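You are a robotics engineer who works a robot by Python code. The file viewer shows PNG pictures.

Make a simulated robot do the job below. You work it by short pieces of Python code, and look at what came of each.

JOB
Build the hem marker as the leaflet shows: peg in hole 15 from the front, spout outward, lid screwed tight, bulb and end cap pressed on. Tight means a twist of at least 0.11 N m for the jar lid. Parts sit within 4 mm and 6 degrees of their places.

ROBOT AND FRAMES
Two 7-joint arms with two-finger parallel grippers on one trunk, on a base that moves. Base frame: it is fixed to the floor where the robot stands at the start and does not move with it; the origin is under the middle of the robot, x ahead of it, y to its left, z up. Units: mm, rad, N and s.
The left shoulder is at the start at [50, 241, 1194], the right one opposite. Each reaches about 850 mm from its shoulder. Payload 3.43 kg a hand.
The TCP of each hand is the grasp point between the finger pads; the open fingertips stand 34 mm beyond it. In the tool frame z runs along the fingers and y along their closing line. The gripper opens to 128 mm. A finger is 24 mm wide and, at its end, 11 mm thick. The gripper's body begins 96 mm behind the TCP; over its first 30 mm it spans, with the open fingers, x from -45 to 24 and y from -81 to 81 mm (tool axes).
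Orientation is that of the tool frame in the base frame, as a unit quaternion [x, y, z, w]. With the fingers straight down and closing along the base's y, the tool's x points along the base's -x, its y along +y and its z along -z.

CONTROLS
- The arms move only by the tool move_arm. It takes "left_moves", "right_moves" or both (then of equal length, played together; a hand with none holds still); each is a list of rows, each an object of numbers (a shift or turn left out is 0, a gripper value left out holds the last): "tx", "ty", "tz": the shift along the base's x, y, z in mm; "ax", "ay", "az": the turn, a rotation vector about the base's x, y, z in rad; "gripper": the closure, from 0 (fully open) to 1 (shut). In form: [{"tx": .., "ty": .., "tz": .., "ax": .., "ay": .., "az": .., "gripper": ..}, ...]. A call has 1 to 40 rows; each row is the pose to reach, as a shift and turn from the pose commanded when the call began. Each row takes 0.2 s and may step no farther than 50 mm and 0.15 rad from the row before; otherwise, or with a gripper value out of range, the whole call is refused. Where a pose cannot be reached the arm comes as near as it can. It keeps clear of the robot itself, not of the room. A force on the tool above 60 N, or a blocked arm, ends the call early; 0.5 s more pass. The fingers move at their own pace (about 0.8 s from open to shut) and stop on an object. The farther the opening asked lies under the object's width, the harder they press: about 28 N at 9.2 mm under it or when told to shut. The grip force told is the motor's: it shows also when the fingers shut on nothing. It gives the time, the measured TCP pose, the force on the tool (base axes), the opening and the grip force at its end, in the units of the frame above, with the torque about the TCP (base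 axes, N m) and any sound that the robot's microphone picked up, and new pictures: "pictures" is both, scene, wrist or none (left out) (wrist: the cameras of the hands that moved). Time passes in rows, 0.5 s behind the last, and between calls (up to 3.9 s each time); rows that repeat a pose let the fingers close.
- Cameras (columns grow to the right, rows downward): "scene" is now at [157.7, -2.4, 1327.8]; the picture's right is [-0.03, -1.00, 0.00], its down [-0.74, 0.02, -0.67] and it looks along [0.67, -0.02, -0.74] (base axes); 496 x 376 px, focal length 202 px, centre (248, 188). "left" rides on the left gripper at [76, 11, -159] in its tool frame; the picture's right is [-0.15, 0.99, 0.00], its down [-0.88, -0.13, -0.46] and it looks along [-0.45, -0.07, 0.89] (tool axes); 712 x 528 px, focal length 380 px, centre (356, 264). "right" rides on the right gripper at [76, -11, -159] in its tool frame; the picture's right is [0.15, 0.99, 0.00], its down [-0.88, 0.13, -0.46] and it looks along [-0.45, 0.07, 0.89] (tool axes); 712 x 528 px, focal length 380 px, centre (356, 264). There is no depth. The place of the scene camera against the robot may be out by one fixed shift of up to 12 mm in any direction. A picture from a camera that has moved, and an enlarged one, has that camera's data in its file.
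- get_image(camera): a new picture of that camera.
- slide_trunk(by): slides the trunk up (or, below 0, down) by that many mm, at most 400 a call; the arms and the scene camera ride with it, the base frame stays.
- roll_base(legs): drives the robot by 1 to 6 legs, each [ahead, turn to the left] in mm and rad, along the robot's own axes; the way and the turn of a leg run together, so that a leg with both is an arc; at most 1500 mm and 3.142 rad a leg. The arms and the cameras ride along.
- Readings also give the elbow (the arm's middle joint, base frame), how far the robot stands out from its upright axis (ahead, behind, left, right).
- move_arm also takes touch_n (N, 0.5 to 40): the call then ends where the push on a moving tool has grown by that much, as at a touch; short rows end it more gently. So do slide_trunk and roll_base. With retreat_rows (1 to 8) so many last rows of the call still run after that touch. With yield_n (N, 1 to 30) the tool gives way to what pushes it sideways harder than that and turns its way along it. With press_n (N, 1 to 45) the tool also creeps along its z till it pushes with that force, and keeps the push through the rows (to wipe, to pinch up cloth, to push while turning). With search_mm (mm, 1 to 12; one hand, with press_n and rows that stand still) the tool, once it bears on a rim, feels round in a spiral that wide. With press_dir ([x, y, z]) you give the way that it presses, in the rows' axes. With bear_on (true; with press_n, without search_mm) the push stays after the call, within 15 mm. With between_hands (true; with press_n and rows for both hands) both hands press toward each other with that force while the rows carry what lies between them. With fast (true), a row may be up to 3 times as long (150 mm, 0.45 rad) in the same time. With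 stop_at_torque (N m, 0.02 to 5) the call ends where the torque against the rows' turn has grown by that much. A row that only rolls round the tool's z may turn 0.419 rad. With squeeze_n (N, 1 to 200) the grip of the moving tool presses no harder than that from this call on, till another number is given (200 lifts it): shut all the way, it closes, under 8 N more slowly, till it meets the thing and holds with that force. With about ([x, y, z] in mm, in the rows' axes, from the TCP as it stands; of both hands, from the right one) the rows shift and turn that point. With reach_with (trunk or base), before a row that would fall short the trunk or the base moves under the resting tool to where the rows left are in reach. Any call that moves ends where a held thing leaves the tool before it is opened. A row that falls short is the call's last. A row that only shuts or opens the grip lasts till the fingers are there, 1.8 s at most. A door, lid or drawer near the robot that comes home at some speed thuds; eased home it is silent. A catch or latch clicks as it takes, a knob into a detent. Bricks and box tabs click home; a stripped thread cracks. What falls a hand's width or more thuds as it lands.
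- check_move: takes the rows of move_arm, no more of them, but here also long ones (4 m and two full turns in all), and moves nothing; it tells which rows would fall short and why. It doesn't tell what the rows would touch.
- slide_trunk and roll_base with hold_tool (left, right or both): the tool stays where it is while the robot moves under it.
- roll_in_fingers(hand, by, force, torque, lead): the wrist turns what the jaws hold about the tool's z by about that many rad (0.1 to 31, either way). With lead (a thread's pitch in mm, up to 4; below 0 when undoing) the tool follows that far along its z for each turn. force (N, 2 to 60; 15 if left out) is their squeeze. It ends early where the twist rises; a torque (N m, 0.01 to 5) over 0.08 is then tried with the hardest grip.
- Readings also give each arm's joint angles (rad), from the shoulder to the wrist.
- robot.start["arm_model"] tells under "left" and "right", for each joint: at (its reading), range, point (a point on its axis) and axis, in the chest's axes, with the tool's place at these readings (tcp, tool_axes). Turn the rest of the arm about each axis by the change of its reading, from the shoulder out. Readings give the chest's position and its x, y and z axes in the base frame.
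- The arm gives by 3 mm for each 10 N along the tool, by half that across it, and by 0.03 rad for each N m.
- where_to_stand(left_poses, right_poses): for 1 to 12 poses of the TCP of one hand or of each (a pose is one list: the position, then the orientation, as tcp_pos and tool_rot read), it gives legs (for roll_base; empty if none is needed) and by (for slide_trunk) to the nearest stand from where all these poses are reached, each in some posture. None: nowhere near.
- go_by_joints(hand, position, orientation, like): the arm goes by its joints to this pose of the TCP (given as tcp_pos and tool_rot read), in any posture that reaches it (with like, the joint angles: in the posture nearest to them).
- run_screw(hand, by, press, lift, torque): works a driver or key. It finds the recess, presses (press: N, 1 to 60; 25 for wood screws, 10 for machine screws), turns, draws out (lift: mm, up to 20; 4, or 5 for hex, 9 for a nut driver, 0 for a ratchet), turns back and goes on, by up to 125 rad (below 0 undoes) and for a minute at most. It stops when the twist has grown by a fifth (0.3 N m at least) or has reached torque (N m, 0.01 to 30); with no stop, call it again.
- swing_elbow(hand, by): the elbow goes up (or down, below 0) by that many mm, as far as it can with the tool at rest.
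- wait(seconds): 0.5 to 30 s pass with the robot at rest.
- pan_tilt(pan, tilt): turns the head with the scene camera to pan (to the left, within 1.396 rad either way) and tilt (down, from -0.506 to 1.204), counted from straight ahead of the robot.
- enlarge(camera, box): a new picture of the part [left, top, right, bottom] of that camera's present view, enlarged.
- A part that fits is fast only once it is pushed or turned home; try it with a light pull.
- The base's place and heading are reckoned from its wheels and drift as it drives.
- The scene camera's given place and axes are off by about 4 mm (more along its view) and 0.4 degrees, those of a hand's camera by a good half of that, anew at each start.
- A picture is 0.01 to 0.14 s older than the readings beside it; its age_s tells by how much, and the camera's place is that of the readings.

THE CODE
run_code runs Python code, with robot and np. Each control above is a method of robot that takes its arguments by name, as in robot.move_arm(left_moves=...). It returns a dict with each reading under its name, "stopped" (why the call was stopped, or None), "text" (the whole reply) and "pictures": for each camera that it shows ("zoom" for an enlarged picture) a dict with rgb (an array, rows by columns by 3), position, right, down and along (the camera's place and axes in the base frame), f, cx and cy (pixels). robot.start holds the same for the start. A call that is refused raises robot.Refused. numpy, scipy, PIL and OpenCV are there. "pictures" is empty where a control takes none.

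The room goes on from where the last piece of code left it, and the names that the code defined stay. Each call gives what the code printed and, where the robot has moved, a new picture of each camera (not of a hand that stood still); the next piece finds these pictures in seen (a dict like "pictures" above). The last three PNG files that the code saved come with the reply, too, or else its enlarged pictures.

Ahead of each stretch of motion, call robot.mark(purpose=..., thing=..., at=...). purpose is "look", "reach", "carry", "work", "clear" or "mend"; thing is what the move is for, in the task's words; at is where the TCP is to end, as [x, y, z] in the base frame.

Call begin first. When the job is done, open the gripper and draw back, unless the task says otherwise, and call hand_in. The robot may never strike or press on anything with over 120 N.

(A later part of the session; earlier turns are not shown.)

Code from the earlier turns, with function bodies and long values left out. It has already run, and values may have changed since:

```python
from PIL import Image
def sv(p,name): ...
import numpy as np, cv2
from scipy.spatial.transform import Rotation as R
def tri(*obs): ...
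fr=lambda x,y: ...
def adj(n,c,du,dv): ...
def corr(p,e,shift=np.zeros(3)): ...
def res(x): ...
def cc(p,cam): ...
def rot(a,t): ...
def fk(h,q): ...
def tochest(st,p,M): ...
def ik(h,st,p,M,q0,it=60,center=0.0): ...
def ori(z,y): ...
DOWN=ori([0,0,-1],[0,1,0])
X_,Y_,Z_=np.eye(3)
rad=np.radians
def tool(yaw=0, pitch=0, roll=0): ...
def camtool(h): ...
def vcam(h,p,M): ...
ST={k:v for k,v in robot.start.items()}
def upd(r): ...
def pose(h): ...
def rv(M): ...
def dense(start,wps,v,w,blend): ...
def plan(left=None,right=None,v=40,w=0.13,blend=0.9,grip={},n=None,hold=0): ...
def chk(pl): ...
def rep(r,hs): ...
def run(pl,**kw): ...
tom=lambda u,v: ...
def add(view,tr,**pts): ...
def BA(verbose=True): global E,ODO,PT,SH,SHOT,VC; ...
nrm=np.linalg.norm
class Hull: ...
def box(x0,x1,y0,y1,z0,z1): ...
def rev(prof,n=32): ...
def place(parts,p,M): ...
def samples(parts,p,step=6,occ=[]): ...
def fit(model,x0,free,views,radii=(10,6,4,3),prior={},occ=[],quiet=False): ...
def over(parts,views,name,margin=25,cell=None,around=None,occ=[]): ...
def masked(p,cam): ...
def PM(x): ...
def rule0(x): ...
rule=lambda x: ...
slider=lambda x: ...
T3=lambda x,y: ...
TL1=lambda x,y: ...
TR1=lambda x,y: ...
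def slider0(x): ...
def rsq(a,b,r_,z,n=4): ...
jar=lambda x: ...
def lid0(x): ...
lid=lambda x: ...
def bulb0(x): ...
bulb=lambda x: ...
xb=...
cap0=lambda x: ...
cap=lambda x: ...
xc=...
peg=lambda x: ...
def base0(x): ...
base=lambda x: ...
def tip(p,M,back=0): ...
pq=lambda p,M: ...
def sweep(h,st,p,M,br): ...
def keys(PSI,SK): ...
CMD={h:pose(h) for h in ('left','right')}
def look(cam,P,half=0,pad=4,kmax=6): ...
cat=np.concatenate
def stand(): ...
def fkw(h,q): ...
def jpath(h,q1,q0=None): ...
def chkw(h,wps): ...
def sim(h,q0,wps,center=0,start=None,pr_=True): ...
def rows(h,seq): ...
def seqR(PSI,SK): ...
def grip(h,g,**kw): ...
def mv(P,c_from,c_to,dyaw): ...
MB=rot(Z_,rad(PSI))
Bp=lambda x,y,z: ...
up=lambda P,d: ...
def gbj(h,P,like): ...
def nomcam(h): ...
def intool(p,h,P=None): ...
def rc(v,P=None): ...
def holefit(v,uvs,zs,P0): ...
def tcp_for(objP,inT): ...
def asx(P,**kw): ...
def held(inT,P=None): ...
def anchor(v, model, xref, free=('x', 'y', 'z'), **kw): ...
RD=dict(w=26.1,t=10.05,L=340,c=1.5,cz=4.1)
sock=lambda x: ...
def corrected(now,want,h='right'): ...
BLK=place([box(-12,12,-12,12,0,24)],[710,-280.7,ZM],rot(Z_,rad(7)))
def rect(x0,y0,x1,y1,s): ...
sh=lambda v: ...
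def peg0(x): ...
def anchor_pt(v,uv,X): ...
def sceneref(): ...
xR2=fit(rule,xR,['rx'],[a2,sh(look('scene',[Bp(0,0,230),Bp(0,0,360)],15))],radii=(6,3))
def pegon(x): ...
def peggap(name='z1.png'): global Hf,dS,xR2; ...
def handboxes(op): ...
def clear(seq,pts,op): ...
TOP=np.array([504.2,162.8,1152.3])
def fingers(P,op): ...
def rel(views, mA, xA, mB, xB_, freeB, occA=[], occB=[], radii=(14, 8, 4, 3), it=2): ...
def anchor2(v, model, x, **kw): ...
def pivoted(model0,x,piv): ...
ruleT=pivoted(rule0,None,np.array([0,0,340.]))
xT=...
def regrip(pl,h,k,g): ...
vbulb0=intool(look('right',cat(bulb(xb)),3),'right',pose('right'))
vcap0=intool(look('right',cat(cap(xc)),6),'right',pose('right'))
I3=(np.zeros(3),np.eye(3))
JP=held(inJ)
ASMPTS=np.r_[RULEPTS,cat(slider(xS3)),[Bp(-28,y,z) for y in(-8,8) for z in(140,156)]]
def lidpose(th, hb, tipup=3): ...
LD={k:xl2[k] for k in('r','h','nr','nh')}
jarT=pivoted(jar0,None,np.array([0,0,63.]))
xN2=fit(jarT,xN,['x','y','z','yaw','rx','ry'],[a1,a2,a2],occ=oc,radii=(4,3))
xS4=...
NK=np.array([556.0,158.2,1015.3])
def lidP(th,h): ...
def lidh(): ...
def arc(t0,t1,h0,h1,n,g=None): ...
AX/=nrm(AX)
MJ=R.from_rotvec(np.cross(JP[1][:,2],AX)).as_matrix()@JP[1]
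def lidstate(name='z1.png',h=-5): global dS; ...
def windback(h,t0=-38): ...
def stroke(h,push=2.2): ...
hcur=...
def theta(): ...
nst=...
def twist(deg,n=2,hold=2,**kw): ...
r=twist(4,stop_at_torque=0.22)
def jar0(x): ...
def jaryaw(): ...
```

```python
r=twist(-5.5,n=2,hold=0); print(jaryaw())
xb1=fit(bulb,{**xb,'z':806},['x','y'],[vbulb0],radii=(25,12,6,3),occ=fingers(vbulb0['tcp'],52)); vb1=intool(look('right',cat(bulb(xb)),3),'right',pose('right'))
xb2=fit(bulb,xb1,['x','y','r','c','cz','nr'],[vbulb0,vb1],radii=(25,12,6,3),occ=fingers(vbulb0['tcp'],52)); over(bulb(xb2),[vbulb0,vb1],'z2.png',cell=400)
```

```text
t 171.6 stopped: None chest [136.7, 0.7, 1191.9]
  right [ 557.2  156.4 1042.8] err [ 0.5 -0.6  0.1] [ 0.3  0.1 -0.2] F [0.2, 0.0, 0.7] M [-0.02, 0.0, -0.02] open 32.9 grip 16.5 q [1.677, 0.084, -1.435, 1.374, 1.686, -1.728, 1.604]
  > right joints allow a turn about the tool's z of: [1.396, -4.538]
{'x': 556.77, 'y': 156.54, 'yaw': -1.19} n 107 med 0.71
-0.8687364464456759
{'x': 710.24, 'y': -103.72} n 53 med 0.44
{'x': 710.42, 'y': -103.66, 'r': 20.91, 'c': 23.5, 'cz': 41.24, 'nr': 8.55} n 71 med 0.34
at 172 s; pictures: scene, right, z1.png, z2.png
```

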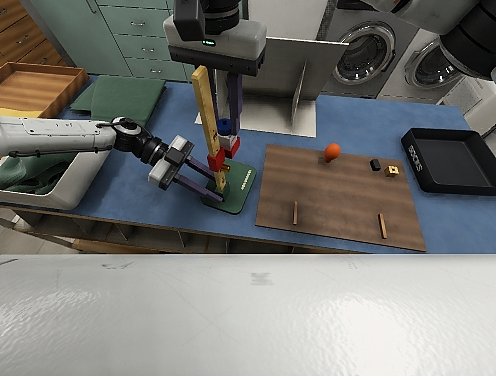

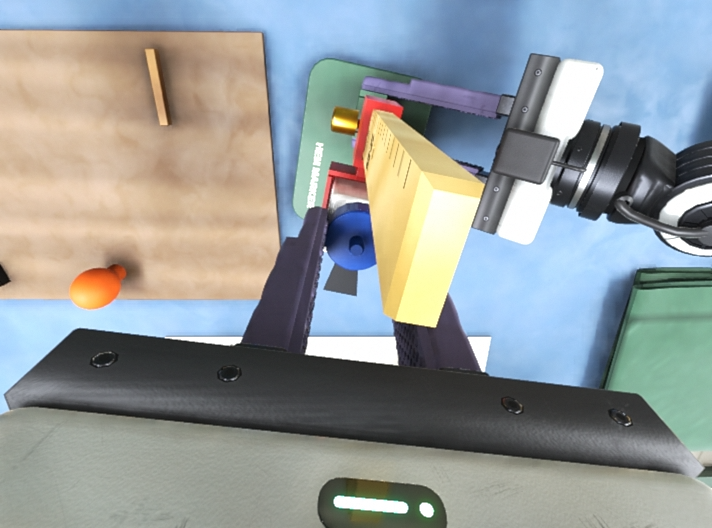

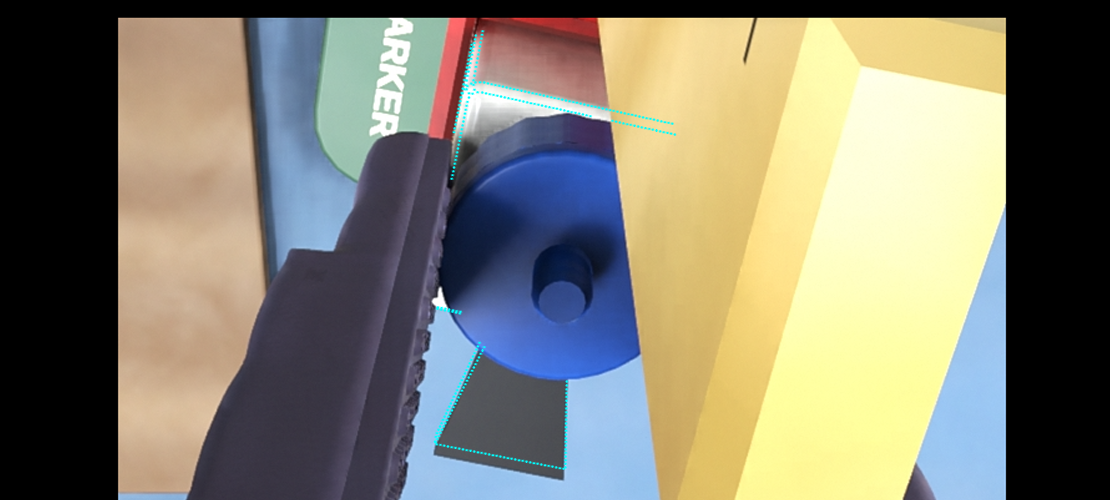

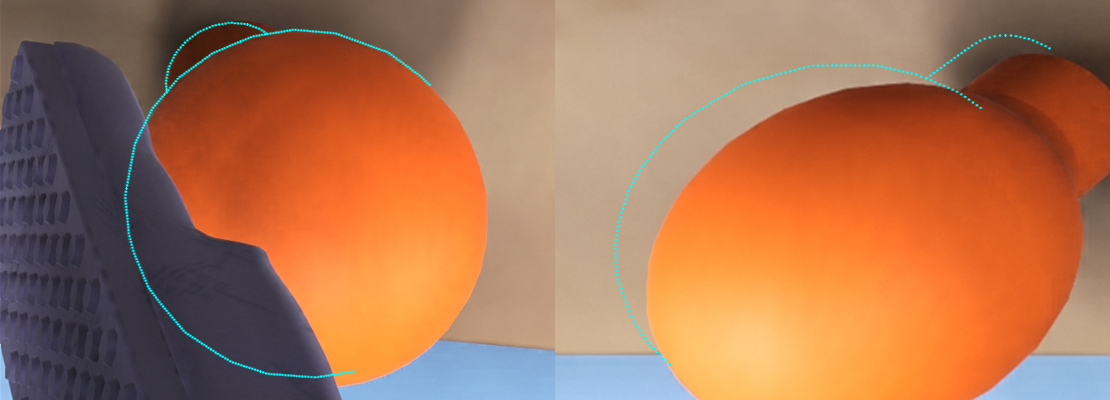

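```python
bg=tip([710.4,-102.5,835],tool(28))
robot.mark(purpose='clear',thing='jar lid',at=(CMD['right'][0]+AX*45).round().tolist())
r=grip('right',46,squeeze_n=200)
c=CMD['right']; pl=regrip(plan(right=[(c[0]+AX*52,c[1]),([600,70,1070],tool(8)),up(bg,95),up(bg,52)],v=40,blend=.6),'right',3,58); chk(pl); print(clear(pl['right'],np.r_[ASMPTS,cat(lid(asx((NK-AX*10,MJ),**LD)))],46))
robot.mark(purpose='reach',thing='bulb',at=bg[0].round().tolist()); r=run(pl)
vA=intool(look('right',cat(bulb(xb)),4),'right',pose('right')); dS=sceneref(); vS=sh(look('scene',cat(bulb(xb)),6)); xb1={**xb,'x':710.4,'y':-102.5,'z':806}
xb2=fit(bulb,xb1,['x','y'],[vA],radii=(25,12,6,3)); vv=[vA,anchor2(vS,bulb,xb2,radii=(8,4,3)),anchor2(vb1,bulb,xb2,radii=(50,25,12,4)),anchor2(VC['S3'],bulb,xb2,radii=(8,4,3))]
xb2=fit(bulb,xb2,['x','y','r','c','cz','nr'],vv,radii=(6,3)); over(bulb(xb2),vv,'z1.png',cell=330)
vS=sh(look('scene',[Bp(0,0,140),NK+[0,0,20]],26)); sv(vS,'z2.png')
```

```text
t 172.3 stopped: None chest [136.7, 0.7, 1191.9]
  right [ 556.7  157.2 1041.8] err [ 0.   0.2 -0.9] [0.3 0.1 0.2] F [0.6, -0.5, -0.1] M [0.0, -0.02, -0.01] open 45.7 grip 0.1 q [1.676, 0.084, -1.435, 1.375, 1.684, -1.73, 1.595]
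  > right joints allow a turn about the tool's z of: [1.396, -4.538]
every row is in reach
{'f+tip': 5.5, 'f-tip': 8.1, 'f+': 28.3, 'f-': 30.0, 'bar': 19.0, 'body': 35.4, 'cam': 50.5, 'arm': 75.1, 'wrist': 65.1}
t 175.5 stopped: None chest [136.6, 0.7, 1192.0]
  right [ 711.1 -101.5  921.2] err [0.7 1.  0.2] [0.1 0.3 0.1] F [0.8, -0.6, -0.3] M [0.0, 0.01, 0.02] open 57.8 grip 0.0 q [1.468, 0.756, -1.529, 1.485, 1.501, -1.538, 0.517]
  > right joints allow a turn about the tool's z of: [2.443, -3.491]
{'x': 711.25, 'y': -102.63} n 176 med 0.76
{'a': 0.31, 'b': 0.13} n 59 med 0.6
{'a': -3.6, 'b': 1.31} n 63 med 1.06
{'a': -0.48, 'b': 1.96} n 58 med 0.36
{'x': 711.35, 'y': -102.56, 'r': 20.86, 'c': 26.88, 'cz': 41.84, 'nr': 9.59} n 355 med 0.45
at 176 s; pictures: scene, right, z1.png, z2.png
```

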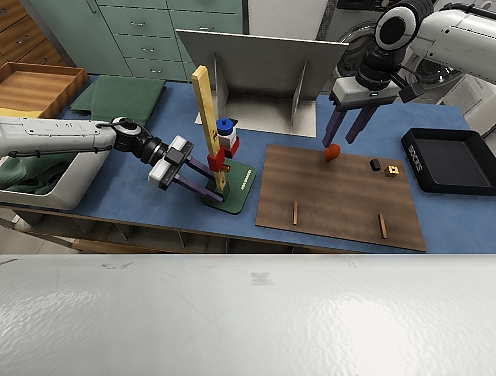

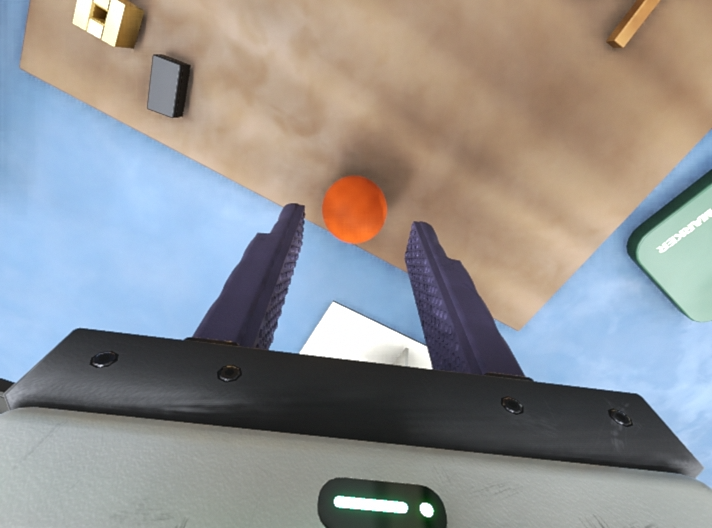

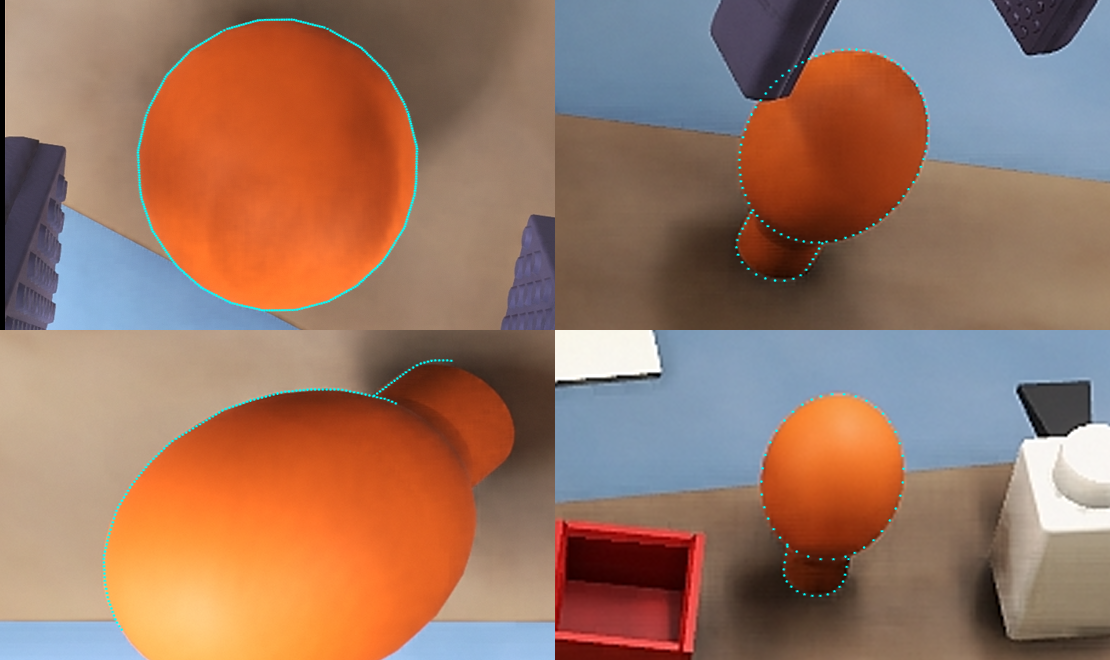

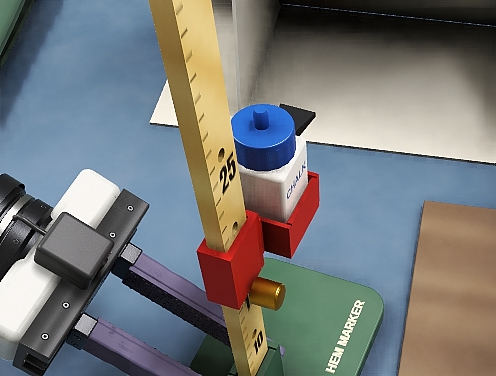

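```python
vcap1=intool(look('right',cat(cap(xc)),6),'right',pose('right'))
bg=tip([711,-103.2,835],tool(28)); pl=plan(right=[bg],v=22); pl['right'].append(bg+(0,)); r=run(pl)
BD={k:xb2[k] for k in('r','c','cz','nr')}; inB=(np.array([0,0,pose('right')[0][2]-806.5]),DOWN.T)
vA=intool(look('right',cat(bulb(xb)),6),'right'); xi=fit(bulb,asx(inB,**BD),['x','y'],[vA],radii=(15,8,4,3),occ=fingers(I3,r['right_opening'])); inB=(PM(xi)[0],inB[1])
LT=np.array([555.8,158.2,1021.3]); AX=np.array([.037,-.005,1]); AX/=nrm(AX); MJ=R.from_rotvec(np.cross(JP[1][:,2],AX)).as_matrix()@JP[1]; Mb=MJ@rot(Z_,rad(-90+32))
bov=tcp_for((LT+[0,-.7,0]+AX*16,Mb),inB)
if 35<r['right_opening']<44:
    pl=plan(right=[up(bg,70),(bov[0]+[35,-70,8],bov[1]),(bov[0]+[2,-6,10],bov[1]),bov],v=38,blend=.6); chk(pl); print(clear(pl['right'],ASMPTS,42))
    robot.mark(purpose='carry',thing='bulb onto the lid',at=(bov[0]-AX*16).round().tolist()); r=run(pl)
    vA=intool(look('right',[LT-[0,0,35],LT+[0,0,50]],22),'right',pose('right')); dS=sceneref(); vS=sh(look('scene',[LT-[0,0,10],LT+[0,0,60]],22)); sv(vA,'z1.png'); sv(vS,'z2.png')
```

```text
t 177.9 stopped: None chest [136.7, 0.7, 1192.0]
  right [ 709.5 -102.6  867.5] err [-1.5  0.6 -1.5] [ 0.  -0.1  0. ] F [-0.6, 0.5, -0.4] M [-0.03, 0.02, -0.01] open 40.3 grip 27.5 q [1.372, 0.745, -1.548, 1.456, 1.436, -1.442, 0.504]
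  > right joints allow a turn about the tool's z of: [2.443, -3.491]
{'x': 0.4, 'y': -0.17} n 103 med 0.55
every row is in reach
{'f+tip': 18.7, 'f-tip': 45.9, 'f+': 17.1, 'f-': 45.9, 'bar': 43.0, 'body': 72.3, 'cam': 91.3, 'arm': 115.9, 'wrist': 105.8}
t 180.9 stopped: None chest [136.7, 0.7, 1192.4]
  right [ 557.6  158.7 1098.5] err [-1.3  1.2  0.3] [-0.2  0.3  0. ] F [0.1, -0.4, 0.2] M [0.0, -0.02, 0.0] open 40.3 grip 28.2 q [1.82, 0.065, -1.449, 1.295, 1.817, -1.766, 1.058]
  > right joints allow a turn about the tool's z of: [2.443, -4.014]
at 181 s; pictures: scene, right, z1.png, z2.png
```

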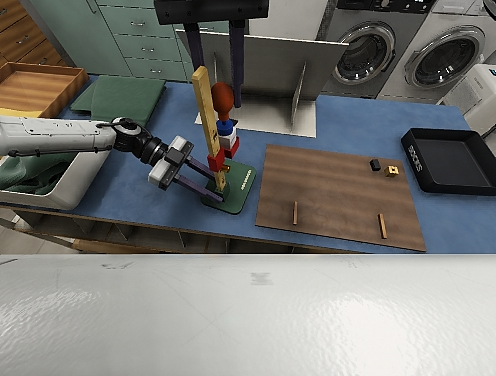

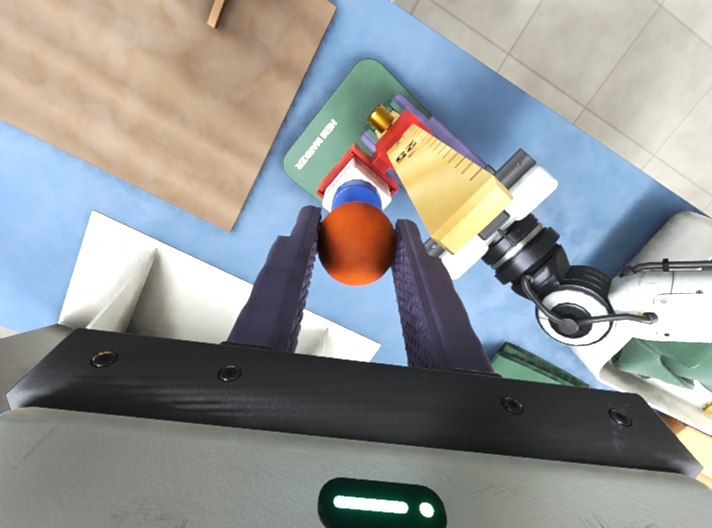

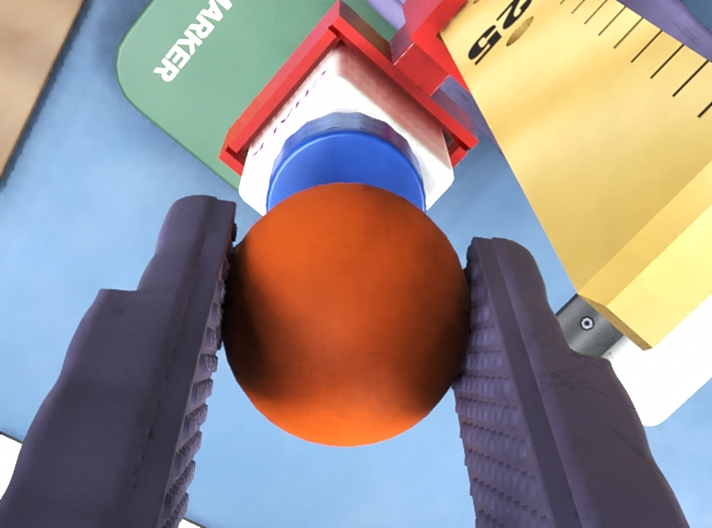

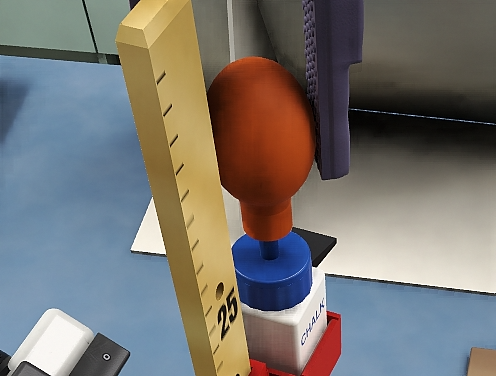

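```python
bulbC=pivoted(bulb0,None,np.array([0,0,BD['cz']])); lidT=pivoted(lid0,None,np.array([0,0,LD['h']]))
def bulbstate(vA,vS,h=None):
    P_=pose('right'); fg=fingers(P_,ST['right_opening']); Ph=held(inB); xb_=asx((Ph[0]+Ph[1][:,2]*BD['cz'],Ph[1]),**BD)
    xb_=fit(bulbC,xb_,['x','y'],[vA],occ=fg,radii=(8,4,3),quiet=True); a2=anchor2(vS,lambda x:bulbC(x)[:1],xb_,occ=fg+rule(xR2),radii=(10,6,3),quiet=True)
    xb_=fit(bulbC,xb_,['rx','ry','nr'],[a2],occ=fg+rule(xR2),radii=(6,4,3),prior=dict(rx=1,ry=1,nr=.3))
    xl_=fit(lidT,asx((LT,MJ),**LD),['x','y','z'],[vA,a2,a2],occ=fg+rule(xR2)+bulbC(xb_),radii=(12,6,4,3))
    p,M=PM(xb_); bot=p-M[:,2]*BD['cz']; print('bulb foot vs lid top',MJ.T@(bot-PM(xl_)[0]),'axis',MJ.T@M[:,2],'unfitted foot',MJ.T@(Ph[0]-PM(xl_)[0]))
    over(bulbC(xb_)+lidT(xl_),[vA,a2],'z1.png',cell=640,occ=fg+rule(xR2),margin=10); return (bot,M),PM(xl_)
Bn,Ln=bulbstate(vA,vS)
```

```text
{'rx': 1.52, 'ry': -3.42, 'nr': 9.85} n 59 med 0.5
{'x': 555.24, 'y': 159.62, 'z': 1023.7} n 189 med 0.42
bulb foot vs lid top [ 0.227 -1.609 13.918] axis [-0.027  0.053  0.998] unfitted foot [-1.133  0.891 13.841]
at 181 s; pictures: z1.png
```

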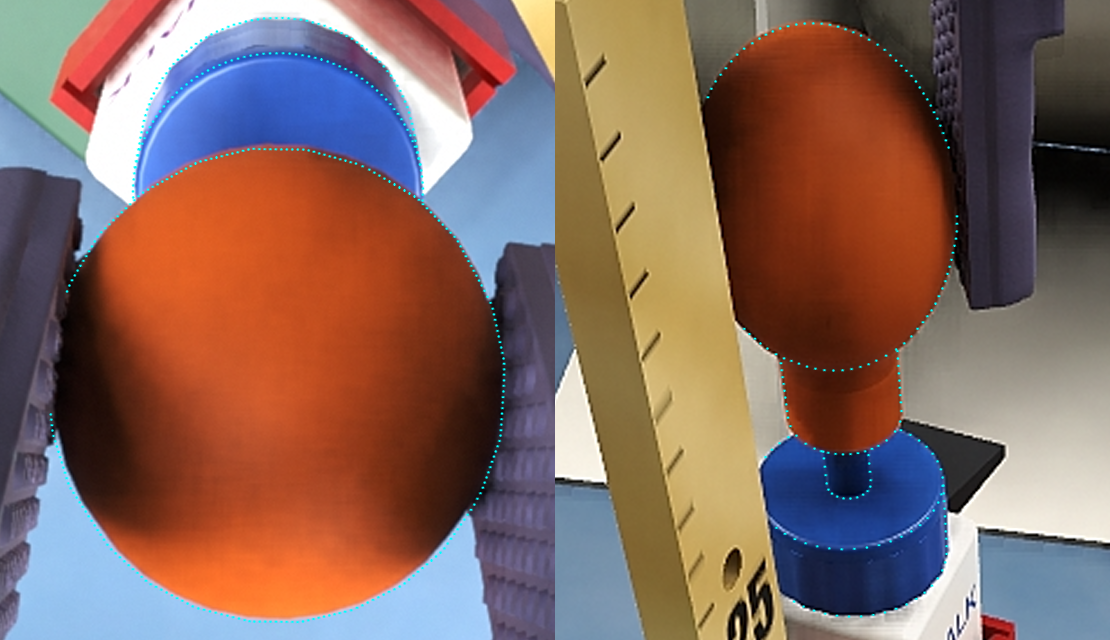

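```python
Ph=held(inB); x0_=asx((Ph[0]+Ph[1][:,2]*BD['cz'],Ph[1]),**BD); over(bulbC(x0_),[vA],'z1.png',cell=500)
def bulbC0(x): return [V-[0,0,x['cz']] for V in bulb0(x)]
bC=lambda x:place(bulbC0(x),*PM(x)); xu=dict(x=711,y=-102.5,z=847.8,**BD); outv=[]
for n,v in(('S3',VC['S3']),('S1',VC['S1']),('Lb',VC['Lb']),('L2',VC['L2']),('vb1',{k:w for k,w in vb1.items() if k!='hide'})):
    a_=anchor2(v,lambda x:bC(x)[:1],xu,radii=(40,20,8,3) if n=='vb1' else (10,6,3),quiet=True); print(n); x_=fit(bC,xu,['cz','nr'],[a_],radii=(10,6,3)); outv.append(a_)
over(bC(xu),outv,'z2.png',cell=350)
```

```text
S3
{'cz': 40.25, 'nr': 9.87} n 56 med 0.12
S1
{'cz': 40.08, 'nr': 9.97} n 62 med 0.25
Lb
{'cz': 40.03, 'nr': 9.96} n 55 med 0.25
L2
{'cz': 41.49, 'nr': 9.59} n 84 med 0.31
vb1
{'cz': 39.79, 'nr': 9.95} n 153 med 0.25
at 181 s; pictures: z1.png, z2.png
```

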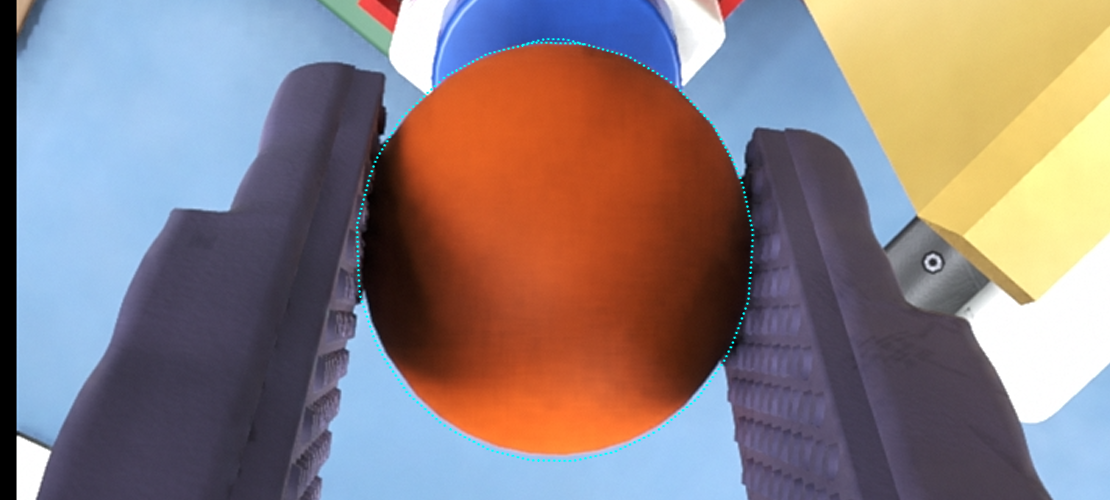

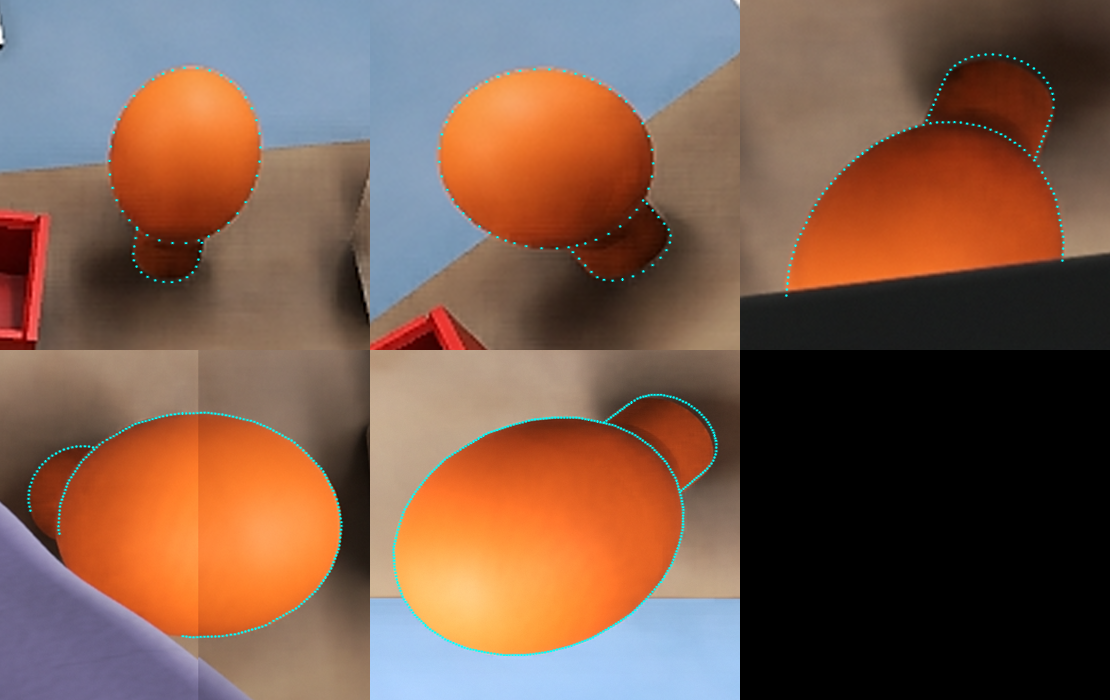

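```python
BD.update(cz=40,nr=9.95); bulbC=pivoted(bulb0,None,np.array([0,0,40.]))
xi=fit(bulb,asx(inB,**BD),['x','y'],[intool(vA,'right')],radii=(8,4,3),occ=fingers(I3,40.3)); inB=(PM(xi)[0],inB[1])
Bn,Ln=bulbstate(vA,vS)
```

```text
{'x': -0.16, 'y': 0.06} n 120 med 0.56
{'rx': 0.11, 'ry': 0.03, 'nr': 9.91} n 60 med 0.25
{'x': 555.53, 'y': 159.96, 'z': 1021.49} n 185 med 0.47
bulb foot vs lid top [-0.923  0.93  16.044] axis [ 0.002 -0.005  1.   ] unfitted foot [-1.001  0.895 16.044]
at 181 s; pictures: z1.png
```

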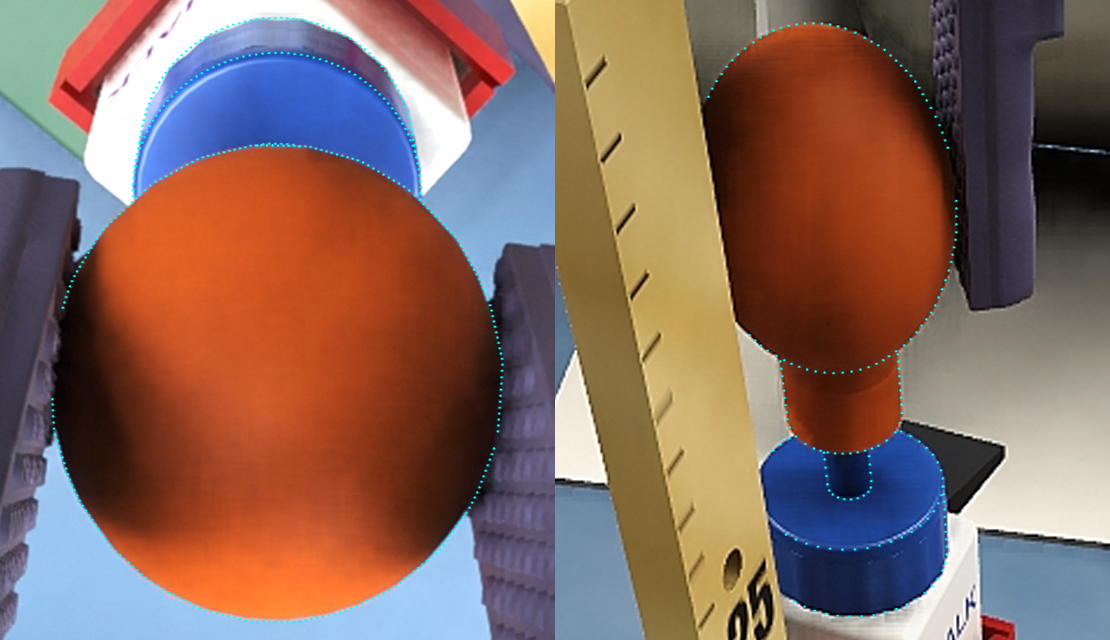

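```python
c0=CMD['right'][0]+MJ@[.95,-.6,0]; Mh=CMD['right'][1]; LT=Ln[0]
bh=lambda:(MJ.T@(held(inB)[0]-LT)).round(1)
robot.mark(purpose='work',thing='bulb, pressed on',at=(c0-AX*16).round().tolist())
r=run(plan(right=[(c0-AX*3,Mh),(c0-AX*15.5,Mh)],v=3.5,blend=.3),touch_n=9); print(bh())
dS=sceneref(); vS=sh(look('scene',[LT-[0,0,10],LT+[0,0,60]],22)); sv(vS,'z2.png')
```

```text
t 182.7 stopped: None chest [136.5, 0.7, 1192.4]
  right [ 559.5  160.  1082.9] err [0.5 1.6 0.2] [-0.2  0.2  0. ] F [0.7, -0.7, 2.2] M [-0.11, -0.01, -0.01] open 40.3 grip 27.7 q [1.792, 0.068, -1.463, 1.311, 1.794, -1.742, 1.059]
  > right joints allow a turn about the tool's z of: [2.443, -4.014]
  > heard: snap
[ 0.4 -1.6  0.5]
at 183 s; pictures: scene, right, z2.png
```

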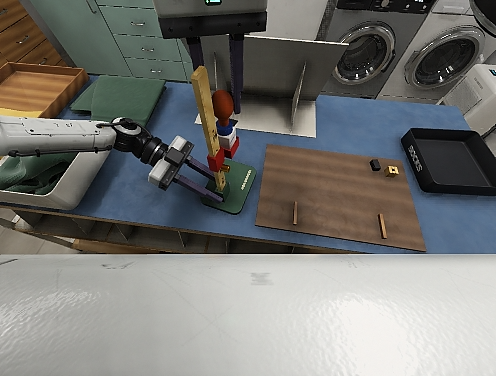

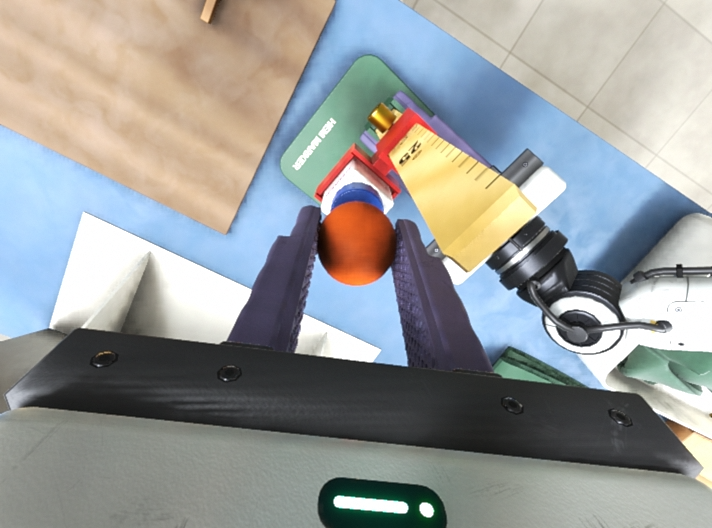

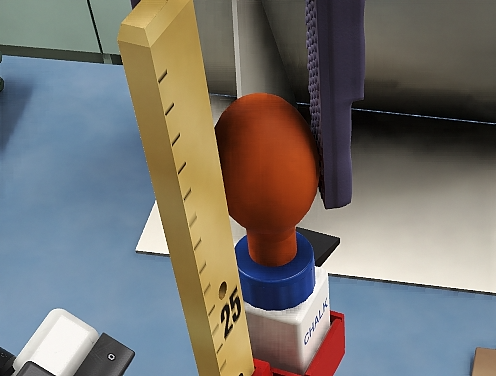

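```python
c1=CMD['right'][0].copy()
r=run(plan(right=[(c1-AX*4,Mh)],n=2),touch_n=14); print(bh()); vdn=look('scene',[LT-[0,0,50],LT+[0,0,30]],22)
r=run(plan(right=[(c1+AX*3.5,Mh)],n=2)); print(bh()); vup=look('scene',[LT-[0,0,50],LT+[0,0,30]],22)
Image.fromarray(np.hstack([cv2.resize(v['rgb'][60:340,170:390],None,fx=2.5,fy=2.5,interpolation=cv2.INTER_CUBIC) for v in(vdn,vup)])).save('z2.png')
```

```text
t 183.3 stopped: None chest [136.7, 0.1, 1194.2]
  right [ 559.1  158.5 1082.2] err [0.2 0.  3.5] [-0.   0.1  0. ] F [-0.2, -0.8, 7.8] M [-0.06, 0.04, 0.0] open 40.3 grip 28.0 q [1.789, 0.068, -1.463, 1.312, 1.792, -1.74, 1.059]
  > right joints allow a turn about the tool's z of: [2.443, -4.014]
[-1.  -1.4 -0.2]
t 184.0 stopped: None chest [137.1, 0.3, 1193.9]
  right [ 559.2  159.6 1085.6] err [ 0.1  1.2 -0.6] [-0.1  0.4  0. ] F [-0.9, -0.3, -1.7] M [0.01, 0.05, 0.03] open 40.3 grip 27.9 q [1.794, 0.066, -1.457, 1.302, 1.798, -1.749, 1.056]
  > right joints allow a turn about the tool's z of: [2.443, -4.014]
[ 0.  -1.   3.2]
at 184 s; pictures: scene, z2.png
```

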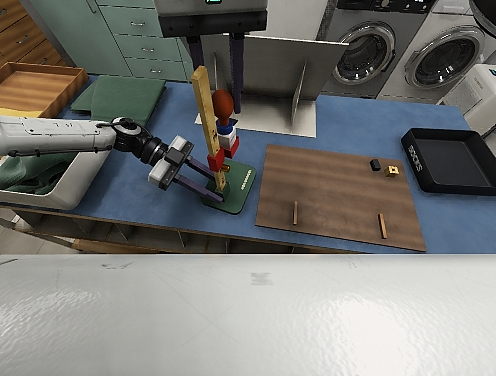

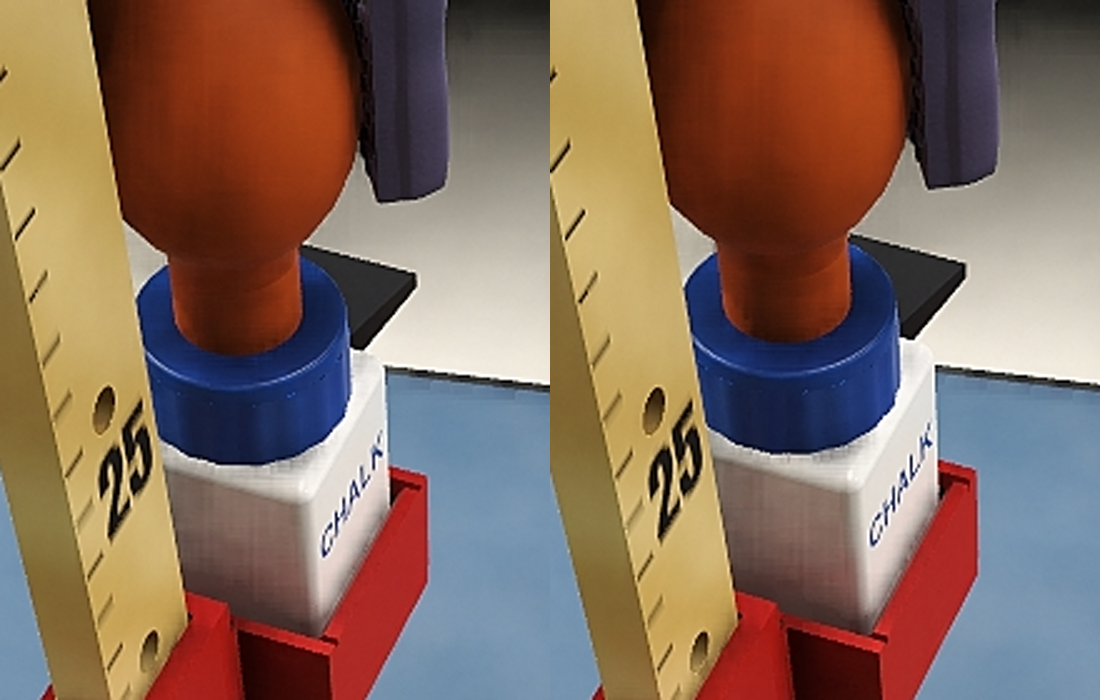

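```python
r=run(plan(right=[(c1-AX*1.5,Mh)],n=2)); print(bh())
robot.mark(purpose='clear',thing='bulb',at=(c1+AX*55).round().tolist())
r=run({'right':[(c1-AX*.5,Mh,56)]})
CD=dict(t=16,w=32,h=16.4); xc2={**xc,**CD,'z':806.3,'x':724,'y':-238.5}
for v in(vcap0,vcap1): xc3=fit(cap,xc2,['x','y','yaw'],[v],radii=(25,12,6,3),occ=fingers(v['tcp'],52))
pc,Mc_=PM(xc2); c=CMD['right']
for pit in(0,10,20):
    cg=tip(pc+Mc_@[0,-2*np.sin(rad(pit)),3+12*np.sin(rad(pit))],tool(xc2['yaw']-90,pit)); inC=(cg[1].T@(pc-cg[0]),cg[1].T@Mc_)
    print(pit,chkw('right',[(c[0]+AX*60,c[1]),([610,60,1130],c[1]),up(cg,40),cg,up(cg,60),tcp_for((TOP+[25,-70,20],MB),inC),tcp_for((TOP+[0,0,15],MB),inC),tcp_for((TOP+[0,0,-25],MB),inC)]))
```

```text
t 184.6 stopped: None chest [136.9, 0.2, 1194.1]
  right [ 557.9  158.7 1082.8] err [-1.   0.3  1.6] [-0.1  0.2  0.2] F [-0.1, -0.5, 2.2] M [0.01, 0.0, 0.05] open 40.3 grip 28.4 q [1.789, 0.068, -1.459, 1.311, 1.791, -1.744, 1.059]
  > right joints allow a turn about the tool's z of: [2.443, -4.014]
[-1.  -0.1  0.4]
t 185.4 stopped: None chest [137.0, 0.3, 1194.0]
  right [ 560.   159.8 1079.9] err [ 1.   1.4 -2.3] [-0.   0.1  0. ] F [-0.1, 0.5, -0.2] M [-0.01, 0.0, 0.02] open 55.9 grip 0.0 q [1.785, 0.068, -1.461, 1.314, 1.789, -1.74, 1.061]
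  > right joints allow a turn about the tool's z of: [2.443, -4.014]
{'x': 724.8, 'y': -239.05, 'yaw': 105.8} n 102 med 0.59
{'x': 725.34, 'y': -238.79, 'yaw': 106.8} n 208 med 0.57
0 every row is in reach
10 every row is in reach
20 every row is in reach
at 185 s; pictures: scene, right
```

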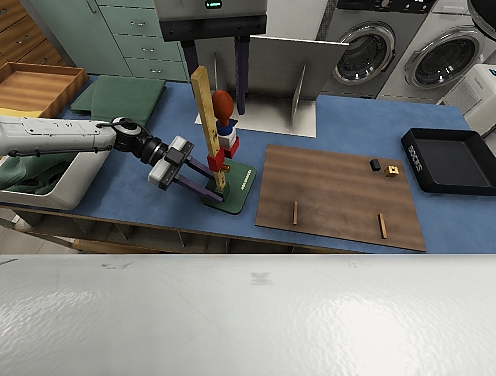

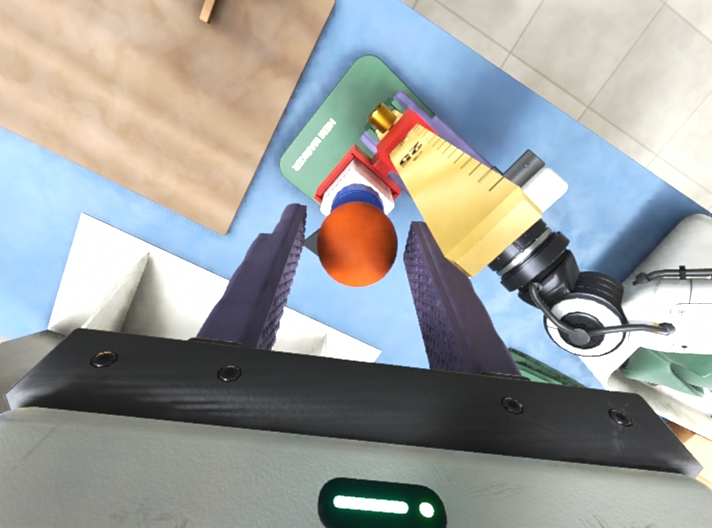

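```python
xc2.update(x=725,y=-239,yaw=106.5); pc,Mc_=PM(xc2); cg=tip(pc+[0,0,3.5],tool(16.5))
BULBPTS=cat(bulb(asx((LT,MJ),**BD))); ALL=np.r_[ASMPTS,BULBPTS]
pl=regrip(plan(right=[(c[0]+AX*66+[4,0,0],c[1]),([630,70,1125],tool(25)),up(cg,80),up(cg,28)],v=42,blend=.6),'right',4,23); chk(pl); cl=clear(pl['right'],ALL,56); print(cl,clear([cg],cat(BLK),23))
robot.mark(purpose='reach',thing='end cap',at=cg[0].round().tolist())
if min(cl.values())>5:
    r=run(pl); vA=intool(look('right',cat(cap(xc2)),8),'right',pose('right')); xc3=fit(cap,xc2,['x','y','yaw'],[vA],radii=(25,12,6,3),occ=fingers(pose('right'),23)); over(cap(xc3),[vA],'z1.png',cell=400,margin=60)
    dS=sceneref(); vS=sh(look('scene',[Bp(0,0,140),LT+[0,0,50]],26)); sv(vS,'z2.png')
```

```text
every row is in reach
{'f+tip': 5.3, 'f-tip': 9.4, 'f+': 16.7, 'f-': 20.1, 'bar': 43.3, 'body': 72.3, 'cam': 91.1, 'arm': 115.8, 'wrist': 105.6} {'f+tip': 37.4, 'f-tip': 2.4, 'f+': 38.4, 'f-': 8.8, 'bar': 109.8, 'body': 139.8, 'cam': 159.6, 'arm': 183.9, 'wrist': 173.8}
t 189.2 stopped: None chest [136.5, -0.5, 1191.1]
  right [ 723.9 -237.6  871.8] err [-1.1  1.4  0. ] [-0.2  0.1  0.2] F [0.1, 0.2, -0.1] M [0.0, 0.01, 0.02] open 23.0 grip 0.1 q [1.513, 1.025, -1.751, 1.461, 1.564, -1.342, 0.428]
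  > right joints allow a turn about the tool's z of: [2.443, -3.316]
{'x': 724.36, 'y': -239.93, 'yaw': 106.45} n 190 med 0.47
at 189 s; pictures: scene, right, z1.png, z2.png
```

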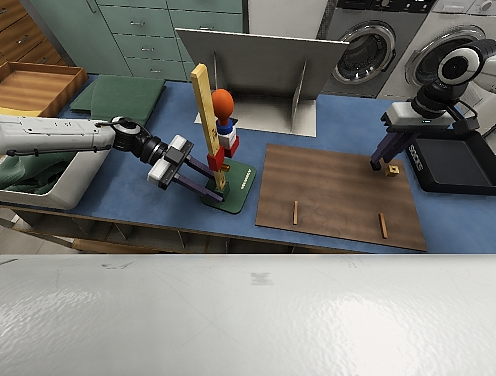

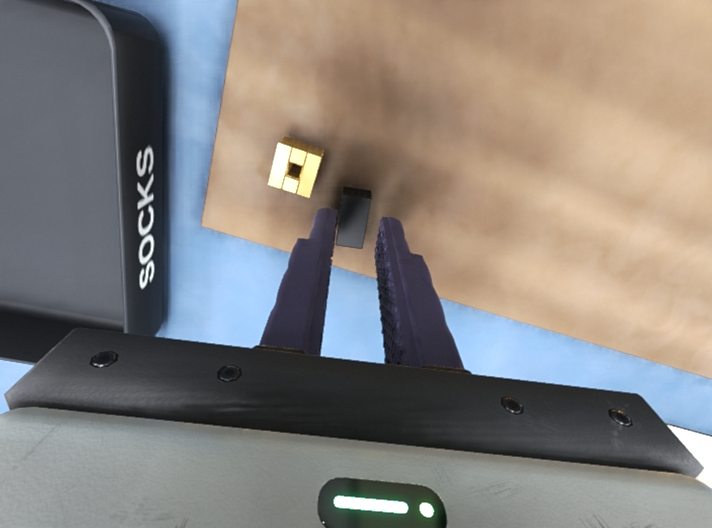

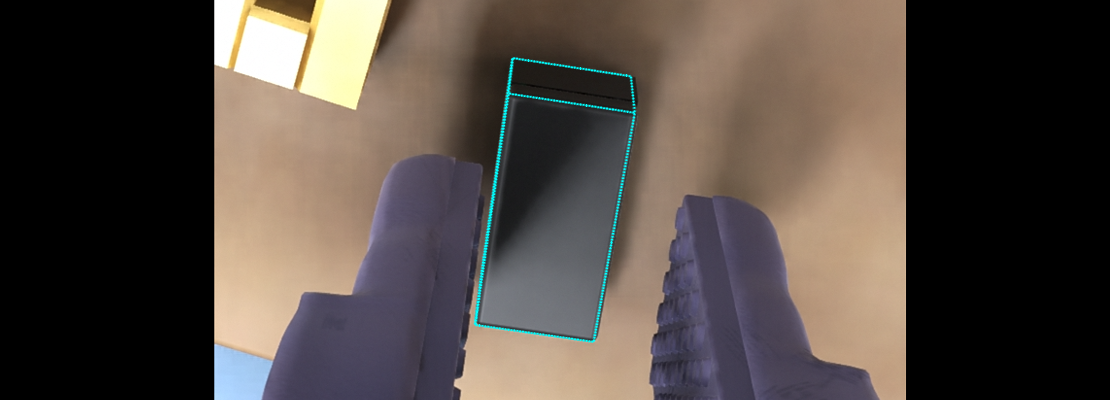

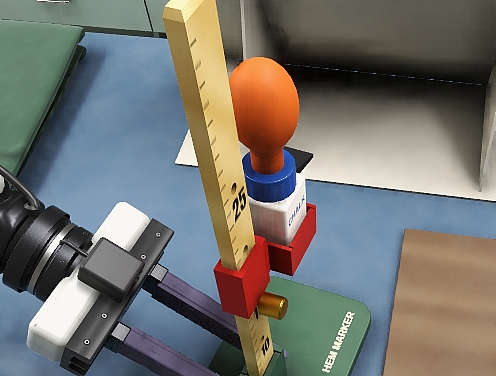

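```python
cg=tip([726.3,-239.9,809.8],tool(16.4)); pl=plan(right=[up(cg,18),cg],v=12); pl['right'].append(cg+(0,)); r=run(pl)
P_=pose('right'); pc,Mc_=PM(xc3); inC=(P_[1].T@(pc-P_[0]),DOWN.T@rot(Z_,np.pi/2))
vA=intool(look('right',cat(cap(xc3)),8),'right'); xi=fit(cap,asx(inC,**CD),['x','y'],[vA],radii=(15,8,4,3),occ=fingers(I3,17)); inC=(np.array([xi['x'],0,xi['z']]),inC[1]); print(inC[0])
dS=sceneref(); xR3=fit(rule,xR2,['rx','ry'],[sh(look('scene',[Bp(0,0,260),Bp(0,0,360)],15))],radii=(10,6,3)); pR,MR_=PM(xR3); print(pR+MR_[:,2]*340)
if 13<r['right_opening']<17:
    TOP=pR+MR_[:,2]*340; cov=tcp_for((TOP+[0,0,8],MB),inC)
    pl=plan(right=[up(cg,70),(cov[0]+[35,-85,10],cov[1]),(cov[0]+[2,-6,10],cov[1]),cov],v=42,blend=.6); chk(pl); print(clear(pl['right'],ALL,16))
    robot.mark(purpose='carry',thing='end cap onto the rule',at=up(cov,-20)[0].round().tolist()); r=run(pl)
    vA=intool(look('right',[TOP-[0,0,40],TOP+[0,0,20]],16),'right',pose('right')); dS=sceneref(); vS=sh(look('scene',[TOP-[0,0,15],TOP+[0,0,20]],18)); sv(vA,'z1.png'); sv(vS,'z2.png')
```

```text
t 191.1 stopped: None chest [136.5, -0.5, 1191.1]
  right [ 724.9 -239.8  843.1] err [-1.4  0.1 -0.7] [ 0.1  0.1 -0.2] F [-0.5, 0.2, -0.2] M [-0.02, -0.03, -0.01] open 16.3 grip 28.1 q [1.452, 1.005, -1.752, 1.419, 1.553, -1.285, 0.415]
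  > right joints allow a turn about the tool's z of: [2.443, -3.316]
{'x': 0.8, 'y': 0.02} n 135 med 0.64
[ 0.804  0.    36.801]
{'rx': -0.13, 'ry': 0.73} n 108 med 0.24
[ 508.685  162.251 1152.448]
every row is in reach
{'f+tip': 9.9, 'f-tip': 9.6, 'f+': 38.4, 'f-': 38.3, 'bar': 122.8, 'body': 136.7, 'cam': 182.9, 'arm': 208.2, 'wrist': 180.2}
t 195.0 stopped: None chest [136.2, 0.4, 1192.8]
  right [ 510.2  162.3 1197.3] err [0.7 0.1 0.1] [ 0.1  0.2 -0.1] F [0.1, -0.3, 0.6] M [0.02, 0.08, -0.02] open 16.3 grip 28.0 q [2.133, 0.003, -1.522, 1.237, 2.098, -1.787, 1.656]
  > right joints allow a turn about the tool's z of: [1.745, -4.712]
at 195 s; pictures: scene, right, z1.png, z2.png
```

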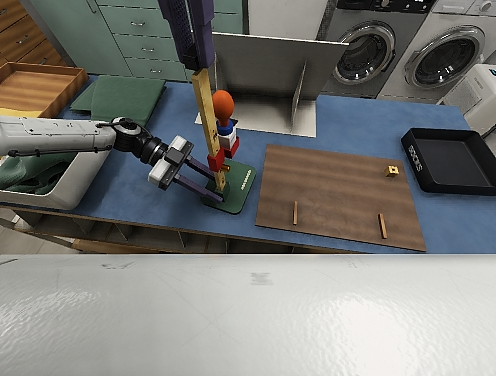

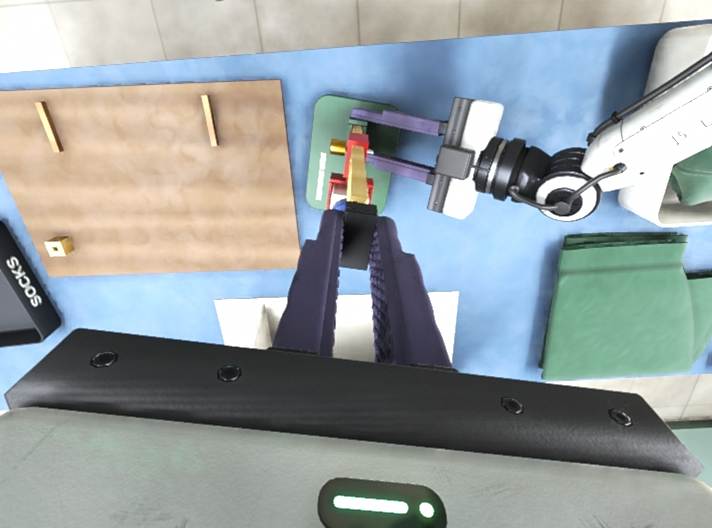

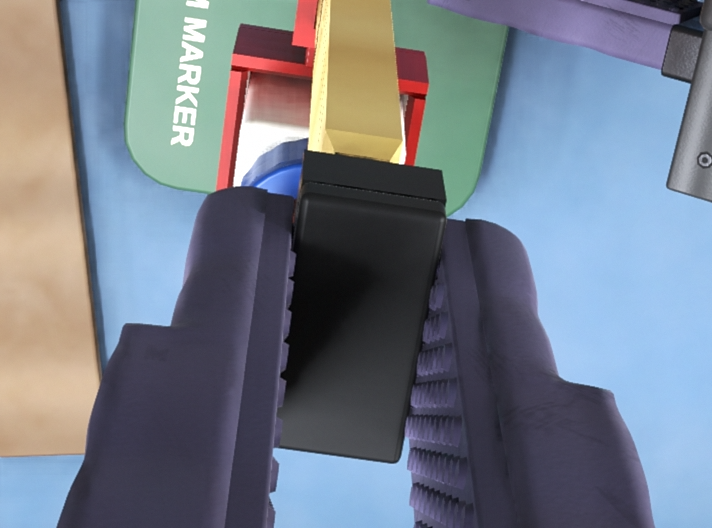

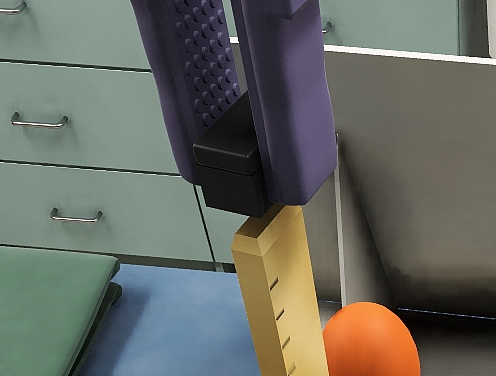

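```python
Pc=held(inC); ce=Pc[0]+Pc[1]@[0,16,0]
a1=anchor_pt(vA,(373,161),ce); a2=anchor_pt(vS,(234,212),ce); print(a1['position']-vA['position'],a2['position']-vS['position'])
re_,e=tri((a1,362,134),(a2,245,253.2)); print(re_,e,'cap vs top',MB.T@(Pc[0]-(re_+MB@[0,-13,4.1])))
fg=fingers(pose('right'),16.3); xC=asx(Pc,**CD)
xT=fit(ruleT,asx((re_+MB@[0,-13,4.1],MR_),**RD),['x','y','z','yaw','rx'],[a1,a2,a2],occ=fg+cap(xC),radii=(6,4,3),prior=dict(yaw=.5)); print('cap vs top',MB.T@(Pc[0]-PM(xT)[0]),np.degrees(rv(PM(xT)[1].T@Pc[1])))
over(ruleT(xT)+cap(xC),[a1,a2],'z1.png',around=(TOP+[0,0,6],17),cell=560,margin=0,occ=fg)
```

```text
[-0.254 -0.04  -0.082] [-0.84   0.776 -0.571]
[ 493.27   162.699 1149.149] [0.4, 0.4] cap vs top [ 0.854 -2.963  7.254]
{'x': 506.78, 'y': 161.93, 'z': 1152.76, 'yaw': -0.27, 'rx': 0.12} n 187 med 0.31
cap vs top [ 0.679 -2.43   7.746] [-0.493 -0.158 -0.224]
at 195 s; pictures: z1.png
```

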